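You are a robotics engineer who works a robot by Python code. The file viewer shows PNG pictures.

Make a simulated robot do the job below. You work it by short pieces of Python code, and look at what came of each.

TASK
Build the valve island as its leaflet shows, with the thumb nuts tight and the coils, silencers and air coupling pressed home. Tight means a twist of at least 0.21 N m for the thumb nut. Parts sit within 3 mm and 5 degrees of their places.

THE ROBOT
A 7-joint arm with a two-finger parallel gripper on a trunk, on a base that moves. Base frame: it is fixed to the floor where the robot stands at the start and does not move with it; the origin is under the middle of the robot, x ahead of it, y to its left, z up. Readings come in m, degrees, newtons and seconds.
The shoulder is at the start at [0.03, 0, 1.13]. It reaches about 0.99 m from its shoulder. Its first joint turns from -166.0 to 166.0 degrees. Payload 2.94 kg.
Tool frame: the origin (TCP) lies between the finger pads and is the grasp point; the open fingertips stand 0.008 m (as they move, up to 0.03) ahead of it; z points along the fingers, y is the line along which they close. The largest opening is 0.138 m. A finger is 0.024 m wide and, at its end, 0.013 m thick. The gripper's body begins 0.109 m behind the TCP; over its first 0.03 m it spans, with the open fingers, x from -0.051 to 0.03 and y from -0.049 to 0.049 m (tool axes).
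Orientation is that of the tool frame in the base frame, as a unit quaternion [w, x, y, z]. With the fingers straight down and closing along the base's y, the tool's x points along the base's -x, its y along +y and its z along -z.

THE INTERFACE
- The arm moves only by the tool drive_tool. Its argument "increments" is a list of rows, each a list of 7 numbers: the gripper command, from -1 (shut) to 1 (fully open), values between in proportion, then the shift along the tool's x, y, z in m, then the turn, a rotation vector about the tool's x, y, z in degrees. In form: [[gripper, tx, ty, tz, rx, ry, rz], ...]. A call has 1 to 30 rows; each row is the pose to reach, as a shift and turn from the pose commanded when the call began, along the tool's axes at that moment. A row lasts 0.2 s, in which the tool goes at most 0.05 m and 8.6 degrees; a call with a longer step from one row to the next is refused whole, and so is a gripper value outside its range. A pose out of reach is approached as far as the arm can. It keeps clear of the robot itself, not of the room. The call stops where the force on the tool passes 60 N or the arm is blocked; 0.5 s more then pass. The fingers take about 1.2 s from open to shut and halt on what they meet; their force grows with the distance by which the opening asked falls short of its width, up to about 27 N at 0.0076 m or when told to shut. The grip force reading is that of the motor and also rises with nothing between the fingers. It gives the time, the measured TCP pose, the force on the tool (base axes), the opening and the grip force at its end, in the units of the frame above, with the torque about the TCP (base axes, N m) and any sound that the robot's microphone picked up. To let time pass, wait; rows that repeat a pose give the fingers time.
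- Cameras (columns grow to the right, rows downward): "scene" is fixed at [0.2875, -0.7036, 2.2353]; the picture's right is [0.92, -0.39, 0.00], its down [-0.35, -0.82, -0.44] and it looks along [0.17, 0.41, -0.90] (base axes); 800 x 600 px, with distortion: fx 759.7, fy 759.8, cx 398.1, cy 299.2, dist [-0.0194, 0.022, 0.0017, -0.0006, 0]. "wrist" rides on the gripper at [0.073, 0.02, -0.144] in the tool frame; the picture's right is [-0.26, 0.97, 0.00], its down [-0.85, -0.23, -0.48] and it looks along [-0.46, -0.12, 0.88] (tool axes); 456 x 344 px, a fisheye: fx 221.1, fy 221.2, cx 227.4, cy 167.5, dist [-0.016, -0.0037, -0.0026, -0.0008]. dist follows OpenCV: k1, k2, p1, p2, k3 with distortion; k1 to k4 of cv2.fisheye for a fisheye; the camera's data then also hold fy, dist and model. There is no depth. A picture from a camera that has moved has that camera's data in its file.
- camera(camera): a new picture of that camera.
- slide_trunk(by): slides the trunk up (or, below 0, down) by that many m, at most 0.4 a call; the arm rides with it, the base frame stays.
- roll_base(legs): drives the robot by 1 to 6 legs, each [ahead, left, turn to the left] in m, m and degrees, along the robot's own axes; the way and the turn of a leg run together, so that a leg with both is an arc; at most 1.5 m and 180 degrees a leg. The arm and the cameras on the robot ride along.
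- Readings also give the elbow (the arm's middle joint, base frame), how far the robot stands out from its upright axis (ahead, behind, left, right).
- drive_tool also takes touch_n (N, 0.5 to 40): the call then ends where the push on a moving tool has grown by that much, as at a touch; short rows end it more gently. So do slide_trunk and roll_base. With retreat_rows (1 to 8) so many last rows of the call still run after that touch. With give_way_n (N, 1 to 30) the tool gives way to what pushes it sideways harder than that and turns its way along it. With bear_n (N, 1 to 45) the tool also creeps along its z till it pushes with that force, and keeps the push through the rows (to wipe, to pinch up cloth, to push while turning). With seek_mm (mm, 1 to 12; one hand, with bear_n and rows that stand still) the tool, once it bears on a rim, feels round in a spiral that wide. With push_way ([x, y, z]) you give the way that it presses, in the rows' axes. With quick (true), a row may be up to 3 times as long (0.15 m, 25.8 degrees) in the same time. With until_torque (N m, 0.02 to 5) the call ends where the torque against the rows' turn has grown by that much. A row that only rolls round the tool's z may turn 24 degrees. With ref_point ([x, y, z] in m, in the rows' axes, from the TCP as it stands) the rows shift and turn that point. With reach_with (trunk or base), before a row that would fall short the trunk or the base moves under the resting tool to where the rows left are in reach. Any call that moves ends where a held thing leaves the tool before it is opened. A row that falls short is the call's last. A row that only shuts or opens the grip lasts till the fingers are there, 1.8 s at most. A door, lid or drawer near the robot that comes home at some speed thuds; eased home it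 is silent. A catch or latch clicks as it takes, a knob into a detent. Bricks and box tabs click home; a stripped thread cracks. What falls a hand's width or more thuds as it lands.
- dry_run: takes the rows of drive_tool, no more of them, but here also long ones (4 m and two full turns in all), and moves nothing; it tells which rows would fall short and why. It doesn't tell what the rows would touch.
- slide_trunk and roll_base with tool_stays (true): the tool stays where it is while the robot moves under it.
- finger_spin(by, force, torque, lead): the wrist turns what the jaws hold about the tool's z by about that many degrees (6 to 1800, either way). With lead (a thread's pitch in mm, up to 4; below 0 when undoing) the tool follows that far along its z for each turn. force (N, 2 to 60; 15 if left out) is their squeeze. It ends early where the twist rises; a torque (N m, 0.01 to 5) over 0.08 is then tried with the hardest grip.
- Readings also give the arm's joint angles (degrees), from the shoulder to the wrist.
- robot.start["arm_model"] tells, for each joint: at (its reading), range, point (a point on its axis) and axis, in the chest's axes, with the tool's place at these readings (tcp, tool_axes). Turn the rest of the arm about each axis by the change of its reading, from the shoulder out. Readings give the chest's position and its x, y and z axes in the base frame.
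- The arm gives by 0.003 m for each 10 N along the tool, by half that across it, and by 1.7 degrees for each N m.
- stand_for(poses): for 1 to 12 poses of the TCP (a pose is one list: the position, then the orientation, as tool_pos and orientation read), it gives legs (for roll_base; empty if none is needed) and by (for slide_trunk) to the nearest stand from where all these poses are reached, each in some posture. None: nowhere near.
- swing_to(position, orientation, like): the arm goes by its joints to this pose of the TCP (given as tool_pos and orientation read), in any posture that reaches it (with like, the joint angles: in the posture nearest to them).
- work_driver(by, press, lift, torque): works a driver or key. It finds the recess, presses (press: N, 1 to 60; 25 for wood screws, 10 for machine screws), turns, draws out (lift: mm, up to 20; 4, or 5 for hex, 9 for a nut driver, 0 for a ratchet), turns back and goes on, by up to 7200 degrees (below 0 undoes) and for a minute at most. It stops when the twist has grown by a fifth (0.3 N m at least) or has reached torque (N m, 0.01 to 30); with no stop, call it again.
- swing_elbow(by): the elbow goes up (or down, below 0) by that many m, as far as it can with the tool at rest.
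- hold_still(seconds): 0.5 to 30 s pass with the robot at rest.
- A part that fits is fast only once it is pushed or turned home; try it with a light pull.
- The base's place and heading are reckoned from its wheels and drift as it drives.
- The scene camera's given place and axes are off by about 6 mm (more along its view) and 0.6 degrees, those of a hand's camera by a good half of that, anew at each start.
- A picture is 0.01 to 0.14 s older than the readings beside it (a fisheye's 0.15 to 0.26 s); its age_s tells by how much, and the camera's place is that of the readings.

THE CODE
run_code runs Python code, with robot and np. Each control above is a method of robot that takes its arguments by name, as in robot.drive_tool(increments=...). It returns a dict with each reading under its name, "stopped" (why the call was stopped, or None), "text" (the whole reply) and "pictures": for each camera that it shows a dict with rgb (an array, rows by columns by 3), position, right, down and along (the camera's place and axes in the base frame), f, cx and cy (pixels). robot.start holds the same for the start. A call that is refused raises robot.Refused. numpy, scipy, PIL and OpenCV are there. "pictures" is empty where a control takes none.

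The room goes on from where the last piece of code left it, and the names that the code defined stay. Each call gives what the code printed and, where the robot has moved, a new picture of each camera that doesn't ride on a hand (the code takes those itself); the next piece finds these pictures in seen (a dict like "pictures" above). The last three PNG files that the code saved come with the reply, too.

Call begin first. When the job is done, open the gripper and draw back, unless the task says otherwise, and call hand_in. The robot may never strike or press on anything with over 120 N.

Request:
begin()

```text
The code runs in /workdir/runs/start0.
time_s: 0.0
tool_pos: [0.2933, -0.1975, 1.1138]
orientation: [0.0, 0.0, 1.0, 0.0]
wrist_force: [-0.3, -0.6, 0.1]
wrist_torque: [-0.01, 0.01, -0.05]
gripper_width: 0.1378
grasp_force: 0.1
joint angles: [13.5, -6.9, -21.7, 119.4, -2.8, 67.1, -34.0]
elbow: [0.0152, -0.009, 1.4921]
trunk travel left (down, up): [-0.35, 0.104]
robot x, y, heading: [0.0002, 0.0013, 0.2]
stands out: [0.344, 0.283, 0.283, 0.292]
chest position: [-0.0007, -0.0001, 1.1308]
chest axes: [[1.0, 0.0, 0.0], [0.0, 1.0, 0.0], [0.0, 0.0, 1.0]]
at 0 s; pictures: scene
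```

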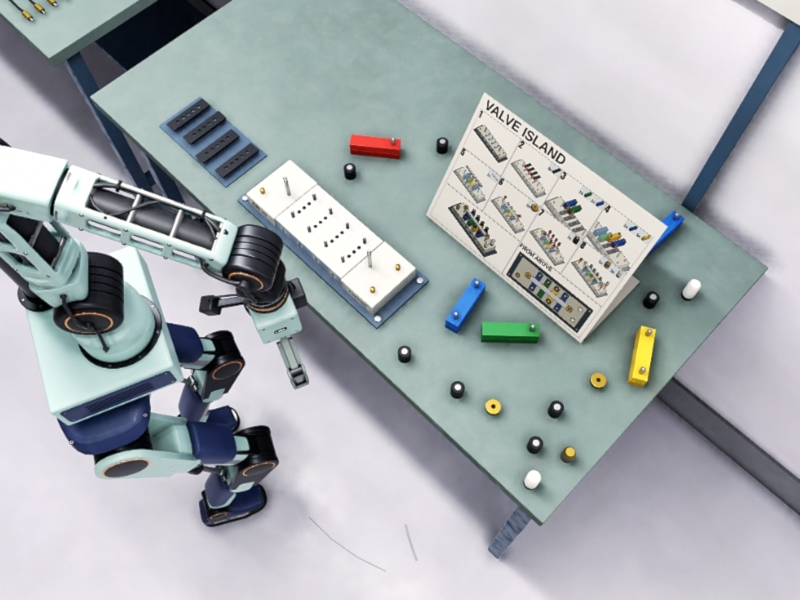

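```python
from PIL import Image
import cv2, json
s=robot.start
for k,v in s.items():
    if k!='pictures': print(k, v)
print(s['pictures'].keys())
r=robot.camera(camera='scene')
p=r['pictures']['scene']
print({k:v for k,v in p.items() if k!='rgb'})
Image.fromarray(p['rgb']).resize((1600,1200),Image.LANCZOS).save('scene2.png')
Image.fromarray(p['rgb'][80:360,410:690]).resize((1400,1400),Image.LANCZOS).save('leaf.png')
r=robot.camera(camera='wrist')
w=r['pictures']['wrist']
print({k:v for k,v in w.items() if k!='rgb'})
Image.fromarray(w['rgb']).resize((912,688),Image.LANCZOS).save('w.png')
```

```text
stopped None
text time_s: 0.0
tool_pos: [0.2933, -0.1975, 1.1138]
orientation: [0.0, 0.0, 1.0, 0.0]
wrist_force: [-0.3, -0.6, 0.1]
wrist_torque: [-0.01, 0.01, -0.05]
gripper_width: 0.1378
grasp_force: 0.1
joint angles: [13.5, -6.9, -21.7, 119.4, -2.8, 67.1, -34.0]
elbow: [0.0152, -0.009, 1.4921]
trunk travel left (down, up): [-0.35, 0.104]
robot x, y, heading: [0.0002, 0.0013, 0.2]
stands out: [0.344, 0.283, 0.283, 0.292]
chest position: [-0.0007, -0.0001, 1.1308]
chest axes: [[1.0, 0.0, 0.0], [0.0, 1.0, 0.0], [0.0, 0.0, 1.0]]
time_s 0.0
tool_pos [0.2933, -0.1975, 1.1138]
orientation [0.0, 0.0, 1.0, 0.0]
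wrist_force [-0.3, -0.6, 0.1]
wrist_torque [-0.01, 0.01, -0.05]
gripper_width 0.1378
grasp_force 0.1
joint angles [13.5, -6.9, -21.7, 119.4, -2.8, 67.1, -34.0]
elbow [0.0152, -0.009, 1.4921]
trunk travel left (down, up) [-0.35, 0.104]
robot x, y, heading [0.0002, 0.0013, 0.2]
stands out [0.344, 0.283, 0.283, 0.292]
chest position [-0.0007, -0.0001, 1.1308]
chest axes [[1.0, 0.0, 0.0], [0.0, 1.0, 0.0], [0.0, 0.0, 1.0]]
arm_model {'at': [13.55, -6.94, -21.67, 119.37, -2.77, 67.1, -34.0], 'range': [[-164.0, 164.0], [-84.0, 118.0], [-147.0, 147.0], [2.0, 147.0], [-164.0, 164.0], [-115.0, 115.0], [-172.0, 172.0]], 'point': [[0.03, 0.0, -0.14], [0.03, 0.0, 0.0], [0.0173, 0.0031, 0.1072], [0.0154, -0.0095, 0.3612], [0.1111, -0.076, 0.3491], [0.2928, -0.1986, 0.2565], [0.2929, -0.1986, 0.1865]], 'axis': [[0.0, 0.0, -1.0], [0.2343, 0.9722, 0.0], [-0.1175, 0.0283, 0.9927], [0.5741, 0.8176, 0.0446], [0.7638, -0.5151, -0.389], [0.5592, 0.8291, 0.0001], [0.0002, 0.0, -1.0]], 'slides': [False, False, False, False, False, False, False], 'tcp': [0.2929, -0.1986, -0.0155], 'tool_axes': [[-1.0, 0.0, -0.0002], [0.0, 1.0, 0.0], [0.0002, 0.0, -1.0]]}
dict_keys(['scene', 'wrist'])
{'position': array([ 0.2875, -0.7036,  2.2353]), 'right': array([ 0.919 , -0.3942,  0.    ]), 'down': array([-0.3537, -0.8245, -0.4417]), 'along': array([ 0.1741,  0.4059, -0.8972]), 'f': 759.7, 'cx': 398.1, 'cy': 299.2, 'fy': 759.8, 'dist': array([-0.0194,  0.022 ,  0.0017, -0.0006,  0.    ]), 'model': 'radial', 'age_s': 0.116}
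{'position': array([ 0.2203, -0.1804,  1.2585]), 'right': array([0.2619, 0.9651, 0.001 ]), 'down': array([ 0.8492, -0.2309,  0.4749]), 'along': array([ 0.4585, -0.1235, -0.8801]), 'f': 221.1, 'cx': 227.4, 'cy': 167.5, 'fy': 221.2, 'dist': array([-0.016 , -0.0037, -0.0026, -0.0008]), 'model': 'fisheye', 'age_s': 0.224}
at 0 s; pictures: scene2.png, leaf.png, w.png
```

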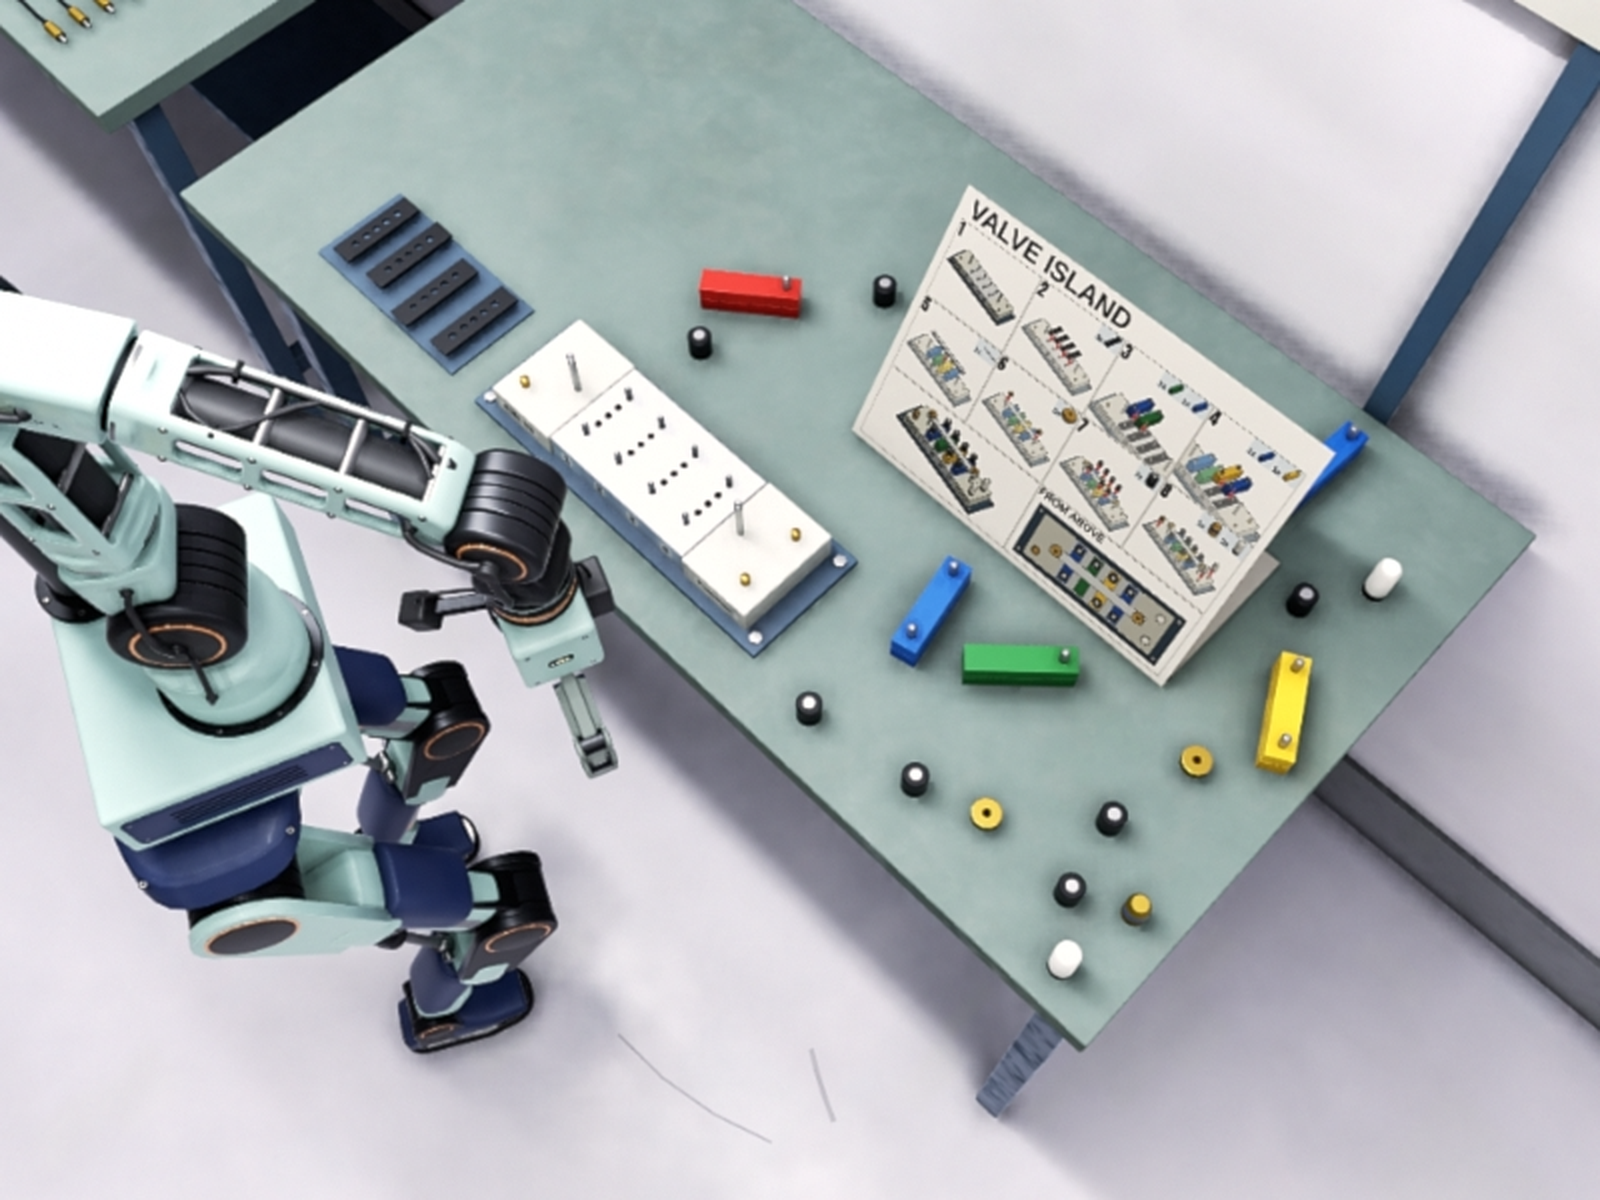

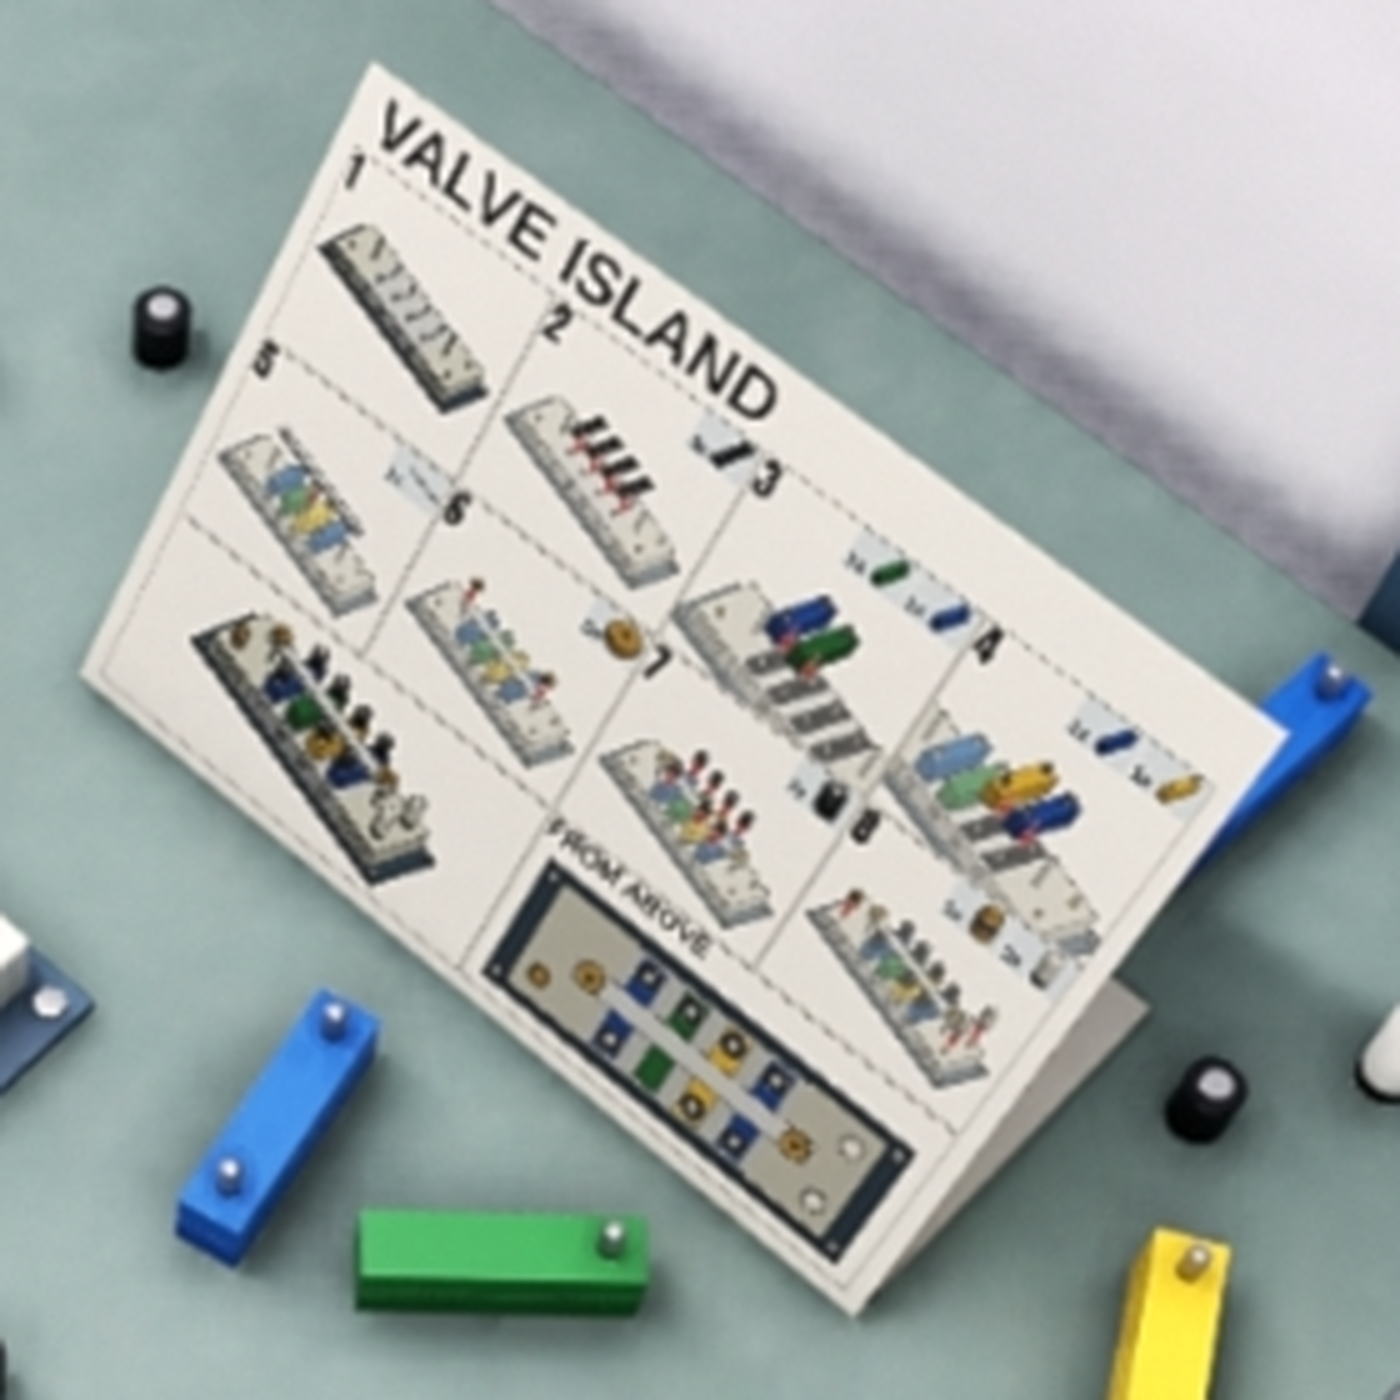

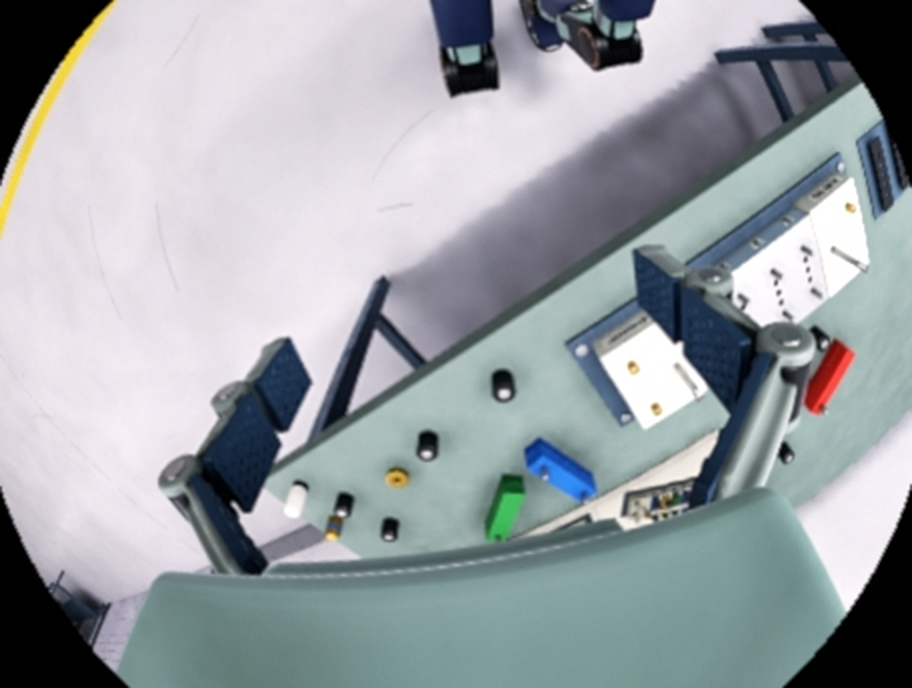

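```python
helpers = r'''
import numpy as np, cv2, time, pickle
from PIL import Image
from scipy.spatial.transform import Rotation as Rot
np.set_printoptions(precision=4, suppress=True, linewidth=160)
def Kmat(p): return np.array([[p['f'],0,p['cx']],[0,p.get('fy',p['f']),p['cy']],[0,0,1.]])
def Rcam(p):
    R=np.array([p['right'],p['down'],p['along']],float).T
    u,_,vt=np.linalg.svd(R); return u@vt
def rays(p,uv):
    uv=np.array(uv,float).reshape(-1,1,2)
    if p['model']=='fisheye':
        x=(uv[:,0,0]-p['cx'])/p['f']; y=(uv[:,0,1]-p['cy'])/p['fy']
        td=np.hypot(x,y); th=td.copy(); k=p['dist']
        for i in range(20):
            th=td/(1+k[0]*th**2+k[1]*th**4+k[2]*th**6+k[3]*th**8)
        s=np.sin(th)/np.maximum(td,1e-12)
        d=np.stack([x*s,y*s,np.cos(th)],1)
    else:
        n=cv2.undistortPoints(uv,Kmat(p),np.array(p['dist'])).reshape(-1,2)
        d=np.c_[n,np.ones(len(n))]; d/=np.linalg.norm(d,axis=1)[:,None]
    return d@Rcam(p).T
def proj(p,X):
    X=np.array(X,float).reshape(-1,3)
    c=(X-np.array(p['position']))@Rcam(p)
    if p['model']=='fisheye':
        r=np.hypot(c[:,0],c[:,1]); th=np.arctan2(r,c[:,2]); k=p['dist']
        td=th*(1+k[0]*th**2+k[1]*th**4+k[2]*th**6+k[3]*th**8)
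        s=td/np.maximum(r,1e-12)
        return np.stack([p['cx']+p['f']*c[:,0]*s,p['cy']+p['fy']*c[:,1]*s],1)
    x=c[:,0]/c[:,2]; y=c[:,1]/c[:,2]; r2=x*x+y*y; k1,k2,p1,p2,k3=p['dist']
    g=1+k1*r2+k2*r2**2+k3*r2**3
    return np.stack([p['cx']+p['f']*(x*g+2*p1*x*y+p2*(r2+2*x*x)),p['cy']+p['fy']*(y*g+p1*(r2+2*y*y)+2*p2*x*y)],1)
def onz(p,uv,z):
    d=rays(p,uv); o=np.array(p['position']); t=(z-o[2])/d[:,2]
    return o+d*t[:,None]
def tri(obs):
    A=np.zeros((3,3)); b=np.zeros(3)
    for p,uv in obs:
        d=rays(p,uv)[0]; M=np.eye(3)-np.outer(d,d); A+=M; b+=M@np.array(p['position'])
    X=np.linalg.solve(A,b)
    return X,[float(np.linalg.norm(proj(p,X)[0]-np.array(uv))) for p,uv in obs]
def q2R(q): return Rot.from_quat([q[1],q[2],q[3],q[0]]).as_matrix()
def R2q(R):
    q=Rot.from_matrix(R).as_quat(); return [float(q[3]),float(q[0]),float(q[1]),float(q[2])]
def save(img,name,scale=1):
    im=Image.fromarray(np.ascontiguousarray(img))
    if scale!=1: im=im.resize((int(im.width*scale),int(im.height*scale)),Image.LANCZOS)
    im.save(name)
'''
open('helpers.py','w').write(helpers)
exec(helpers)
S0=p; W0=w
pairs={'coil1':((404.5,351.5),(252,196)),'nut1':((493,406),(198.5,239)),'nipple':((372.5,289),(316.5,184)),'nipple2':((398,267),(328.5,204.5)),'platebolt':((377.5,319),(290.5,175.5)),'tablecorner':((542,520),(133,240))}
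for k,(a,b) in pairs.items():
    print(k,tri([(S0,a),(W0,b)]))
```

```text
coil1 (array([ 0.5165, -0.1974,  0.8614]), [3.537046454762873, 3.058907966008823])
nut1 (array([ 0.626 , -0.3632,  0.8549]), [4.203939178735736, 2.9623517829072052])
nipple (array([ 0.5114, -0.053 ,  0.8778]), [2.224975026362375, 1.9684333534324099])
nipple2 (array([ 0.5788, -0.0257,  0.8785]), [1.391000031521366, 1.133288874404738])
platebolt (array([ 0.5   , -0.1019,  0.8391]), [2.6922703640630075, 2.346456611767644])
tablecorner (array([ 0.6176, -0.5824,  0.8308]), [4.022505739781549, 2.3319460934211684])
at 0 s; pictures: none, as the robot has not moved
```

```python
pts={'tblNR':((542,520),.84),'tblFR':((767,268),.84),'tblNL':((90,96),.84),'tblFar':((400,0),.84),
'leafBL':((426,215),.84),'leafBR':((582,343),.84),'leafBack':((640,281),.84),
'plate_a':((377,327),.845),'plate_b':((428,281),.845),'plate_c':((238,201),.845),
'studL':((287,194),.875),'studR':((370,267),.875),'red':((375,144),.865),'blue1':((467,303),.865),'green':((510,330),.865),'yellow':((644,353),.865),'blue2':((674,218),.865),
'gask':((213,141),.845),'coilA':((350,170),.86),'coilB':((442,144),.86),'coilC':((404,352),.86),'coilD':((457,388),.86),'coilE':((556,408),.86),'coilF':((535,443),.86),'coilG':((651,299),.86),
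'nut1':((493,406),.85),'nut2':((598,380),.85),'coupl':((569,453),.865),'sil1':((532,479),.865),'sil2':((692,288),.865)}
for k,(uv,z) in pts.items(): print(k,onz(S0,uv,z)[0])
for z in [1.0,1.05,1.1]:
    print(z,onz(S0,(484.5,92.5),z),onz(S0,(667.5,226.5),z))
```

```text
tblNR [ 0.6217 -0.5793  0.84  ]
tblFR [ 1.299  -0.3099  0.84  ]
tblNL [0.0997 0.7089 0.84  ]
tblFar [0.8986 0.7083 0.84  ]
leafBL [0.694  0.0907 0.84  ]
leafBR [ 0.8569 -0.3061  0.84  ]
leafBack [ 1.0367 -0.2314  0.84  ]
plate_a [ 0.494 -0.115  0.845]
plate_b [ 0.6305 -0.0604  0.845 ]
plate_c [0.3306 0.2827 0.845 ]
studL [0.4317 0.2369 0.875 ]
studR [0.5277 0.0017 0.875 ]
red [0.6587 0.2928 0.865 ]
blue1 [ 0.6771 -0.1459  0.865 ]
green [ 0.7296 -0.2328  0.865 ]
yellow [ 0.9476 -0.3794  0.865 ]
blue2 [ 1.1696 -0.1378  0.865 ]
gask [0.3283 0.4611 0.845 ]
coilA [0.5822 0.2523 0.86  ]
coilB [0.7984 0.2371 0.86  ]
coilC [ 0.5197 -0.1914  0.86  ]
coilD [ 0.5833 -0.2992  0.86  ]
coilE [ 0.7381 -0.4089  0.86  ]
coilF [ 0.6702 -0.453   0.86  ]
coilG [ 1.025  -0.2824  0.86  ]
nut1 [ 0.633  -0.3559  0.85  ]
nut2 [ 0.8431 -0.3891  0.85  ]
coupl [ 0.7174 -0.4951  0.865 ]
sil1 [ 0.633  -0.5105  0.865 ]
sil2 [ 1.1124 -0.2953  0.865 ]
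1.0 [[0.8847 0.2284 1.    ]] [[ 1.0609 -0.205   1.    ]]
1.05 [[0.8605 0.1907 1.05  ]] [[ 1.0296 -0.2252  1.05  ]]
1.1 [[0.8364 0.1529 1.1   ]] [[ 0.9983 -0.2453  1.1   ]]
at 0 s; pictures: none, as the robot has not moved
```

```python
import datetime; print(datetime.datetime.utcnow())
h2=r'''
ST={'grip':1.0}
def upd(r):
    if 'tool_pos' in r:
        ST['r']=r; ST['p']=np.array(r['tool_pos'],float); ST['R']=q2R(r['orientation'])
    return r
def brief(r):
    ks=['time_s','tool_pos','orientation','wrist_force','wrist_torque','gripper_width','grasp_force']
    s=' '.join(f"{k}={r[k]}" for k in ks if k in r)
    known=('time_s','tool_pos','orientation','wrist_force','wrist_torque','gripper_width','grasp_force','joint angles','elbow','trunk travel','robot x','stands out','chest')
    ex=[l for l in r['text'].split('\n') if not l.startswith(known)]
    print(s,'| stopped:',r['stopped'],'|',' ; '.join(ex))
def Rz(d): return Rot.from_euler('z',d,degrees=True).as_matrix()
def Ry(d): return Rot.from_euler('y',d,degrees=True).as_matrix()
def Rx(d): return Rot.from_euler('x',d,degrees=True).as_matrix()
RD=np.diag([-1.,1,-1])
def Rdown(yaw,pitch=0):
    # pitch>0: fingers lean forward (away from camera side)
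    return Rz(yaw)@Ry(-pitch)@RD
def g_of(w): return float(np.clip(w/0.138*2-1,-1,1))
def mkrows(way,grip,step=0.04,astep=8.0,p0=None,R0=None):
    p0=ST['p'] if p0 is None else p0; R0=ST['R'] if R0 is None else R0
    rows=[]; pa,Ra=p0,R0
    for pb,Rb in way:
        pb=np.array(pb,float); Rb=Ra if Rb is None else Rb
        rv=Rot.from_matrix(Ra.T@Rb).as_rotvec()
        n=int(max(1,np.ceil(np.linalg.norm(pb-pa)/step),np.ceil(np.degrees(np.linalg.norm(rv))/astep)))
        for i in range(1,n+1):
            t=i/n; pi=pa+(pb-pa)*t; Ri=Ra@Rot.from_rotvec(rv*t).as_matrix()
            rows.append((pi,Ri))
        pa,Ra=pb,Rb
    return rows
def torows(poses,grip,p0,R0):
    return [[float(grip)]+[float(x) for x in R0.T@(pi-p0)]+[float(x) for x in np.degrees(Rot.from_matrix(R0.T@Ri).as_rotvec())] for pi,Ri in poses]
def dry(way,grip=None,verbose=True):
    grip=ST['grip'] if grip is None else grip
    ps=mkrows(way,grip,step=0.1,astep=20)
    r=robot.dry_run(increments=torows(ps,grip,ST['p'],ST['R']))
    if verbose: print(r['text'])
    return r
def move(way,grip=None,step=0.04,astep=8.0,quiet=False,**kw):
    if grip is not None: ST['grip']=grip
    ps=mkrows(way,ST['grip'],step,astep)
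    while ps:
        n=30
        # keep total turn per call under 150 deg
        while n>1 and np.degrees(max(Rot.from_matrix(ST['R'].T@Ri).magnitude() for _,Ri in ps[:n]))>150: n-=1
        chunk,ps=ps[:n],ps[n:]
        r=upd(robot.drive_tool(increments=torows(chunk,ST['grip'],ST['p'],ST['R']),**kw))
        if r['stopped']: break
    if not quiet or r['stopped']: brief(r)
    return r
def goto(p,R=None,**kw): return move([(p,R)],**kw)
def grip(w=None,g=None,n=1,quiet=False):
    ST['grip']=g_of(w) if g is None else g
    r=upd(robot.drive_tool(increments=[[ST['grip'],0,0,0,0,0,0]]*n))
    if not quiet: brief(r)
    return r
PICS=[]
def wrist(name=None,scale=2,wait=0.3):
    time.sleep(wait)
    r=upd(robot.camera(camera='wrist')); p=r['pictures']['wrist']
    p['tp']=ST['p'].copy(); p['tR']=ST['R'].copy(); p['gw']=r.get('gripper_width'); p['id']=len(PICS); PICS.append(p)
    if name: save(p['rgb'],name,scale)
    return p
def scene():
    return robot.camera(camera='scene')['pictures']['scene']
def ortho(p,o,ex,ey,w,h,res,interp=cv2.INTER_CUBIC):
    # o centre, ex picture right, ey picture down
    nx,ny=int(round(w/res)),int(round(h/res))
    gx,gy=np.meshgrid((np.arange(nx)-nx/2)*res,(np.arange(ny)-ny/2)*res)
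    X=np.array(o)+gx[...,None]*np.array(ex)+gy[...,None]*np.array(ey)
    uv=proj(p,X.reshape(-1,3)).reshape(ny,nx,2).astype(np.float32)
    return cv2.remap(p['rgb'],uv[...,0],uv[...,1],interp)
TH=22.1
U=np.array([np.cos(np.radians(TH)),np.sin(np.radians(TH)),0]); V=np.array([-U[1],U[0],0]); Z=np.array([0,0,1.])
def uvz(u,v,z): return u*U+v*V+z*Z
def touv(X): X=np.array(X); return np.stack([X@U,X@V,X@Z],-1)
CAMT=np.array([0.073,0.02,-0.144])
'''
open('h2.py','w').write(h2); exec(h2)
r=upd(robot.camera(camera='wrist')); print(r.keys())
R=Rdown(TH,25)
cam=uvz(0.50,-0.39,1.13)
tp=cam-R@CAMT
print(touv(tp),tp)
dry([(tp,R)])
```

```text
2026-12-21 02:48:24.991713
dict_keys(['stopped', 'text', 'taken', 'pictures'])
[ 0.627  -0.41    1.0303] [ 0.7352 -0.144   1.0303]
Traceback (most recent call last):
  File "code4", line 89, in <module>
    dry([(tp,R)])
    ~~~^^^^^^^^^^
KeyError: 'p'
at 0 s; pictures: none, as the robot has not moved
```

```python
print(r['text'], r['taken'])
r=upd(robot.hold_still(seconds=0.5)); brief(r)
def wrist(name=None,scale=2,wait=0.3):
    time.sleep(wait)
    r=robot.camera(camera='wrist'); p=r['pictures']['wrist']
    p['tp']=ST['p'].copy(); p['tR']=ST['R'].copy(); p['gw']=ST['r'].get('gripper_width'); p['id']=len(PICS); PICS.append(p)
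    if name: save(p['rgb'],name,scale)
    return p
print(ST['R'].T@(W0['position']-ST['p']), ST['R'].T@Rcam(W0))
dry([(tp,R)])
```

```text
taken 
time_s=0.5 tool_pos=[0.2933, -0.1974, 1.1138] orientation=[0.0, 0.0, 1.0, 0.0] wrist_force=[0.3, 0.1, -0.6] wrist_torque=[-0.03, 0.0, 0.0] gripper_width=0.1378 grasp_force=0.0 | stopped: None | mean force: [0.52, 0.38, 0.11]
[ 0.073   0.017  -0.1447] [[-0.2619 -0.8492 -0.4585]
 [ 0.9651 -0.2309 -0.1235]
 [-0.001  -0.4749  0.8801]]
every row is in reach
at 1 s; pictures: scene
```

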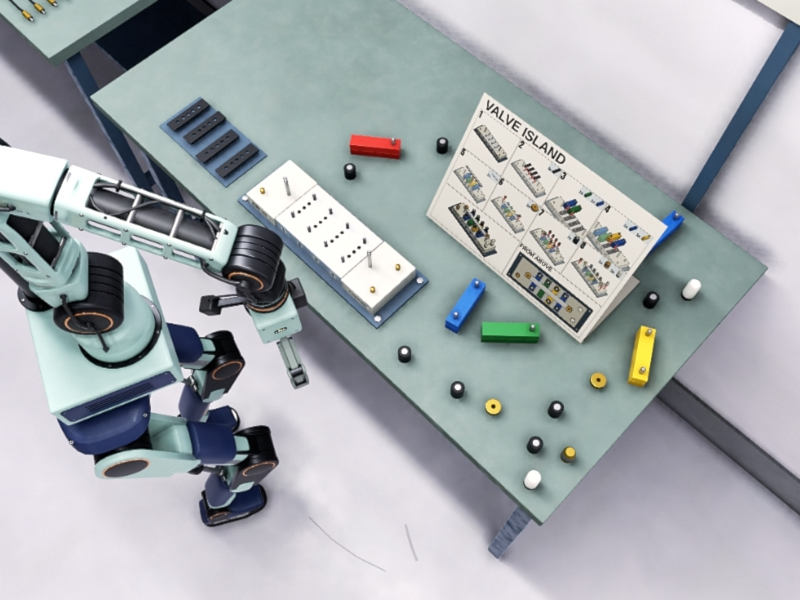

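```python
goto(tp,R)
w=wrist()
save(w['rgb'][::-1,::-1],'w.png',3)
print(ST['r']['text'])
```

```text
time_s=3.4 tool_pos=[0.7347, -0.1416, 1.0308] orientation=[0.211, -0.187, 0.959, 0.041] wrist_force=[-0.8, -0.5, 0.9] wrist_torque=[-0.01, -0.03, 0.0] gripper_width=0.1378 grasp_force=0.0 | stopped: None | joints allow a turn about the tool's z of: [240.0, -150.0]
time_s: 3.4
tool_pos: [0.7347, -0.1416, 1.0308]
orientation: [0.211, -0.187, 0.959, 0.041]
wrist_force: [-0.8, -0.5, 0.9]
wrist_torque: [-0.01, -0.03, 0.0]
gripper_width: 0.1378
grasp_force: 0.0
joint angles: [14.3, 46.6, -5.9, 61.5, 24.6, 54.9, -50.9]
elbow: [0.3058, -0.0756, 1.3542]
joints allow a turn about the tool's z of: [240.0, -150.0]
trunk travel left (down, up): [-0.35, 0.104]
robot x, y, heading: [0.0002, 0.0013, 0.2]
stands out: [0.779, 0.283, 0.283, 0.283]
chest position: [-0.0009, 0.0001, 1.1308]
chest axes: [[1.0, 0.0, 0.0003], [0.0, 1.0, -0.0002], [-0.0003, 0.0002, 1.0]]
at 3 s; pictures: scene, w.png
```

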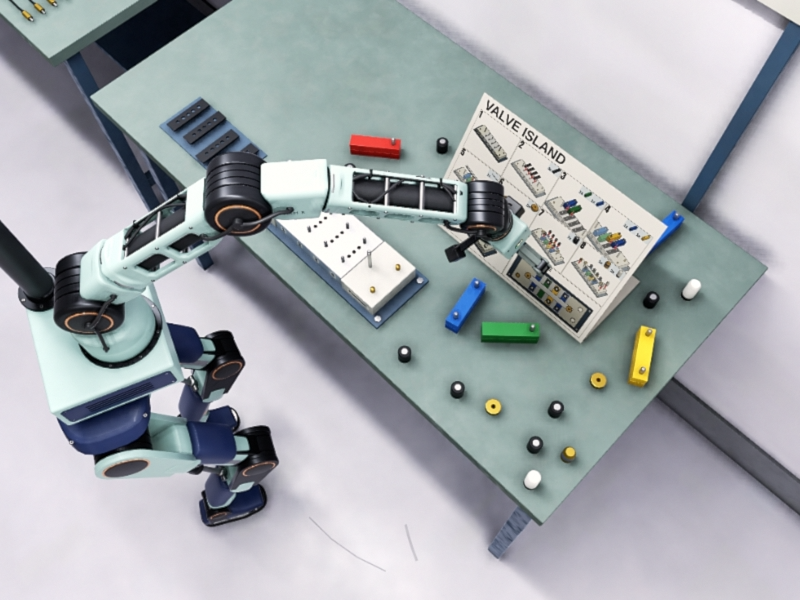

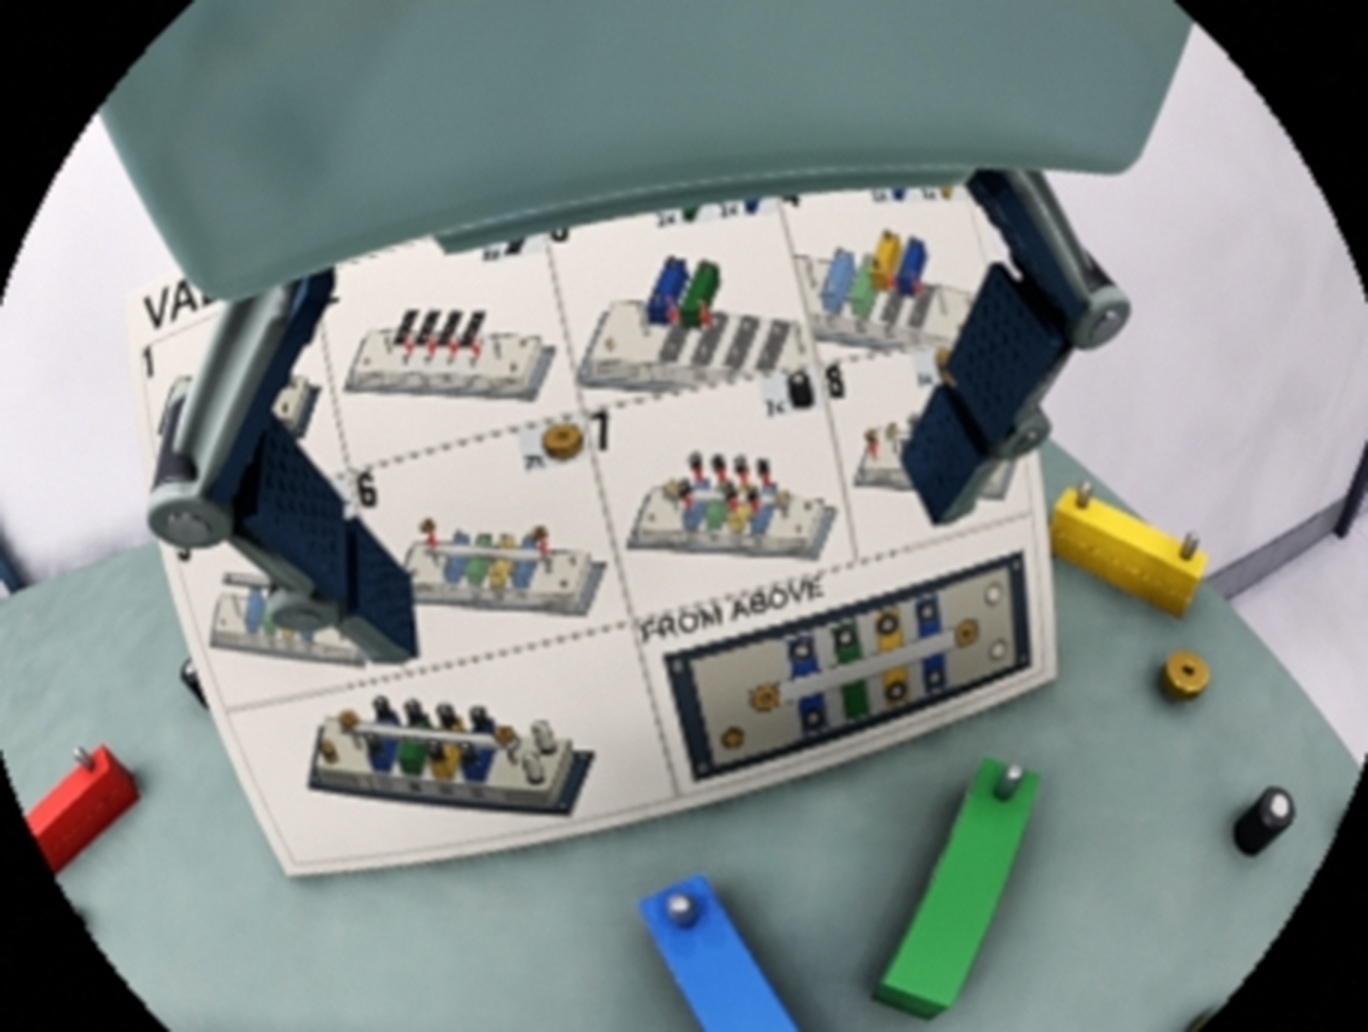

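```python
def fl(x,y,s=3): return (455-((x+0.5)/s-0.5),343-((y+0.5)/s-0.5))
BL,e1=tri([(S0,(426,215)),(w,fl(289,877))]); BR,e2=tri([(S0,(582,343)),(w,fl(1057,679))]); TL,e3=tri([(S0,(484.5,92.5)),(w,fl(127,288))])
print(touv(BL),touv(BR),touv(TL),e1,e2,e3)
ex=(BR-BL)/np.linalg.norm(BR-BL); ey=(BL-TL); ey-=ex*(ey@ex); LH=np.linalg.norm(ey); ey/=LH; LW=np.linalg.norm(BR-BL)
LN=np.cross(ey,ex); print(LW,LH,touv(LN))
LC=(BL+BR)/2-ey*LH/2
save(ortho(w,LC,ex,ey,LW+.02,LH+.02,0.0003),'o.png')
```

```text
[ 0.6623 -0.1814  0.8504] [ 0.6611 -0.6086  0.855 ] [ 0.8157 -0.1795  1.1196] [4.214609563892782, 5.327920629401409] [4.762696627414801, 5.410961073444711] [2.27624041195685, 2.619661559716143]
0.4272982083651346 0.3098651157574893 [-0.8688  0.0077  0.4952]
at 3 s; pictures: o.png
```

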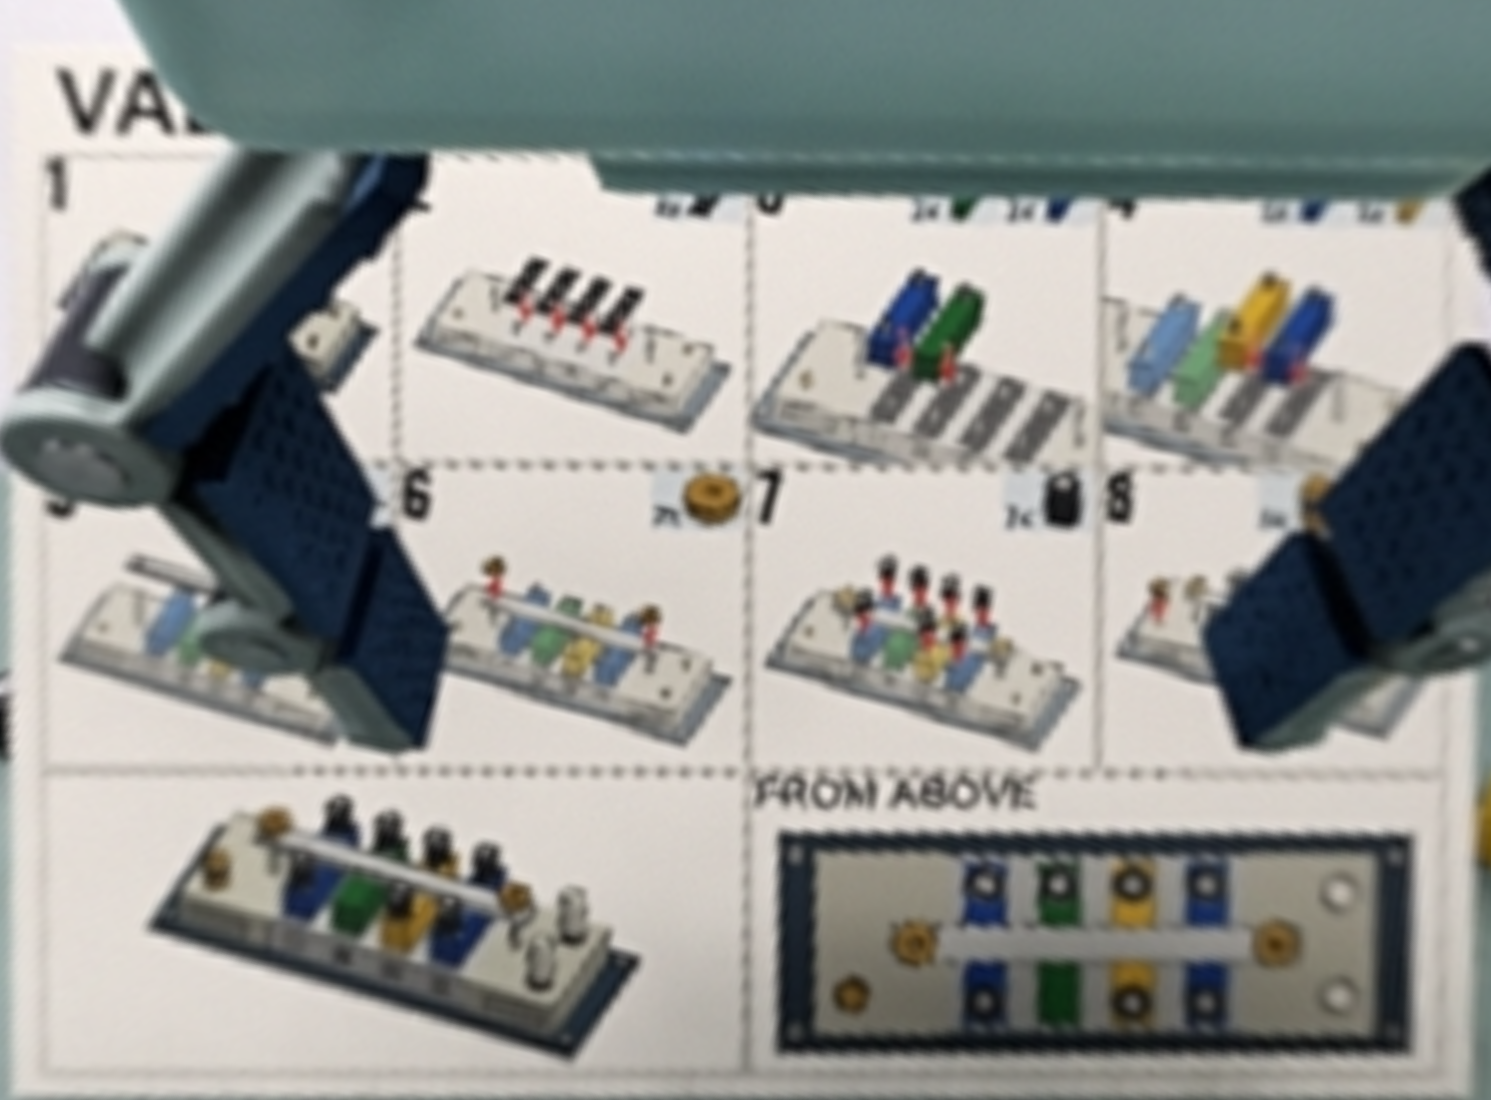

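```python
def leafview(a,b,pitch=40,d=0.205):
    T=LC+ex*a+ey*b
    R=Rdown(TH,pitch)
    view=R@np.array([-0.40,-0.12,0.9]); view/=np.linalg.norm(view)
    cam=T-view*d/(-view@LN)
    tp=cam-R@CAMT
    return T,tp,R
outs=[]
for (a,b) in [(-0.10,-0.07),(-0.14,0.02),(-0.05,0.02),(0.05,0.02),(0.15,0.02),(0.10,-0.07)]:
    T,tp,R=leafview(a,b)
    print(a,b,touv(tp),'clear',(tp-LC)@LN); dry([(tp,R)])
```

```text
-0.1 -0.07 [ 0.7375 -0.2882  1.0737] clear 0.04446333602170129
every row is in reach
-0.14 0.02 [ 0.693  -0.2489  0.9951] clear 0.04446333602170136
every row is in reach
-0.05 0.02 [ 0.6927 -0.3389  0.9961] clear 0.04446333602170134
every row is in reach
0.05 0.02 [ 0.6925 -0.4389  0.9972] clear 0.044463336021701313
every row is in reach
0.15 0.02 [ 0.6922 -0.5389  0.9982] clear 0.04446333602170141
would fall short: row 2 (row 2: the arm is stretched; short by 0.019 m and 2.0 degrees; no clear posture reaches the last pose from here; it does with the base 0.1 m ahead and 0.0 to the left; it does with the tool turned by [-21.0, -9.0, -19.0] degrees about the base axes; with reach_with the robot looks for a place from which the rows are in reach)
0.1 -0.07 [ 0.7369 -0.4882  1.0759] clear 0.04446333602170136
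would fall short: row 2 (row 2: the arm is stretched; short by 0.031 m and 3.0 degrees; no clear posture reaches the last pose from here; it does with the base 0.1 m ahead and 0.0 to the left; it does with the tool turned by [11.0, -28.0, 0.0] degrees about the base axes; with reach_with the robot looks for a place from which the rows are in reach)
at 3 s; pictures: scene
```

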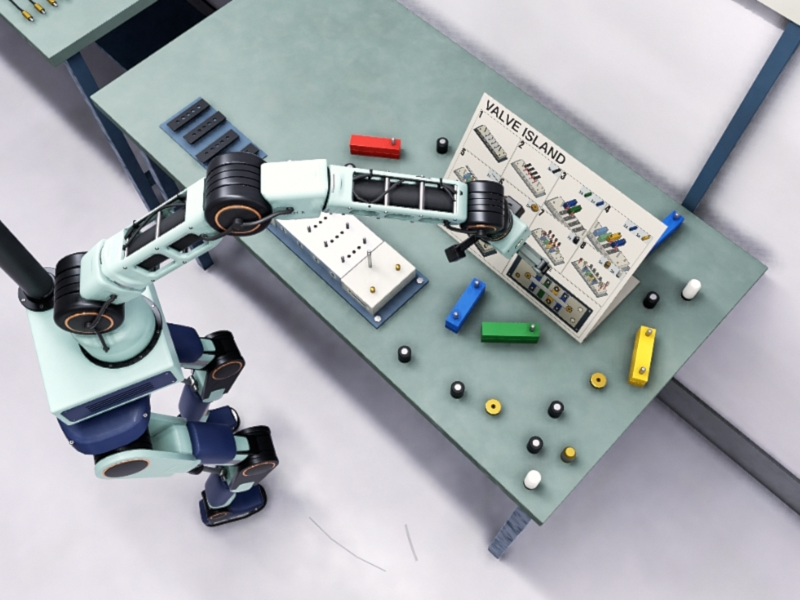

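```python
LV=[]
for i,(a,b) in enumerate([(-0.10,-0.07),(-0.13,0.02),(0.03,-0.07)]):
    T,tp,R=leafview(a,b,d=0.21)
    goto(tp,R,step=0.03)
    w=wrist(); LV.append(w)
    save(ortho(w,T,ex,ey,0.24,0.15,0.0002),f'o{i}.png')
```

```text
time_s=5.1 tool_pos=[0.7858, 0.0061, 1.0736] orientation=[0.335, -0.182, 0.922, 0.066] wrist_force=[0.3, -0.3, 0.9] wrist_torque=[-0.01, 0.02, 0.0] gripper_width=0.1378 grasp_force=0.1 | stopped: None | joints allow a turn about the tool's z of: [240.0, -170.0]
time_s=6.3 tool_pos=[0.7366, 0.0195, 0.9999] orientation=[0.339, -0.177, 0.922, 0.064] wrist_force=[-0.3, -0.4, -0.7] wrist_torque=[0.0, -0.01, -0.05] gripper_width=0.1378 grasp_force=0.0 | stopped: None | joints allow a turn about the tool's z of: [250.0, -190.0]
time_s=8.5 tool_pos=[0.8354, -0.1117, 1.0786] orientation=[0.334, -0.183, 0.922, 0.068] wrist_force=[-1.0, -0.2, 0.4] wrist_torque=[0.0, 0.05, 0.01] gripper_width=0.1378 grasp_force=0.1 | stopped: None | joints allow a turn about the tool's z of: [230.0, -130.0]
at 8 s; pictures: scene, o0.png, o1.png, o2.png
```

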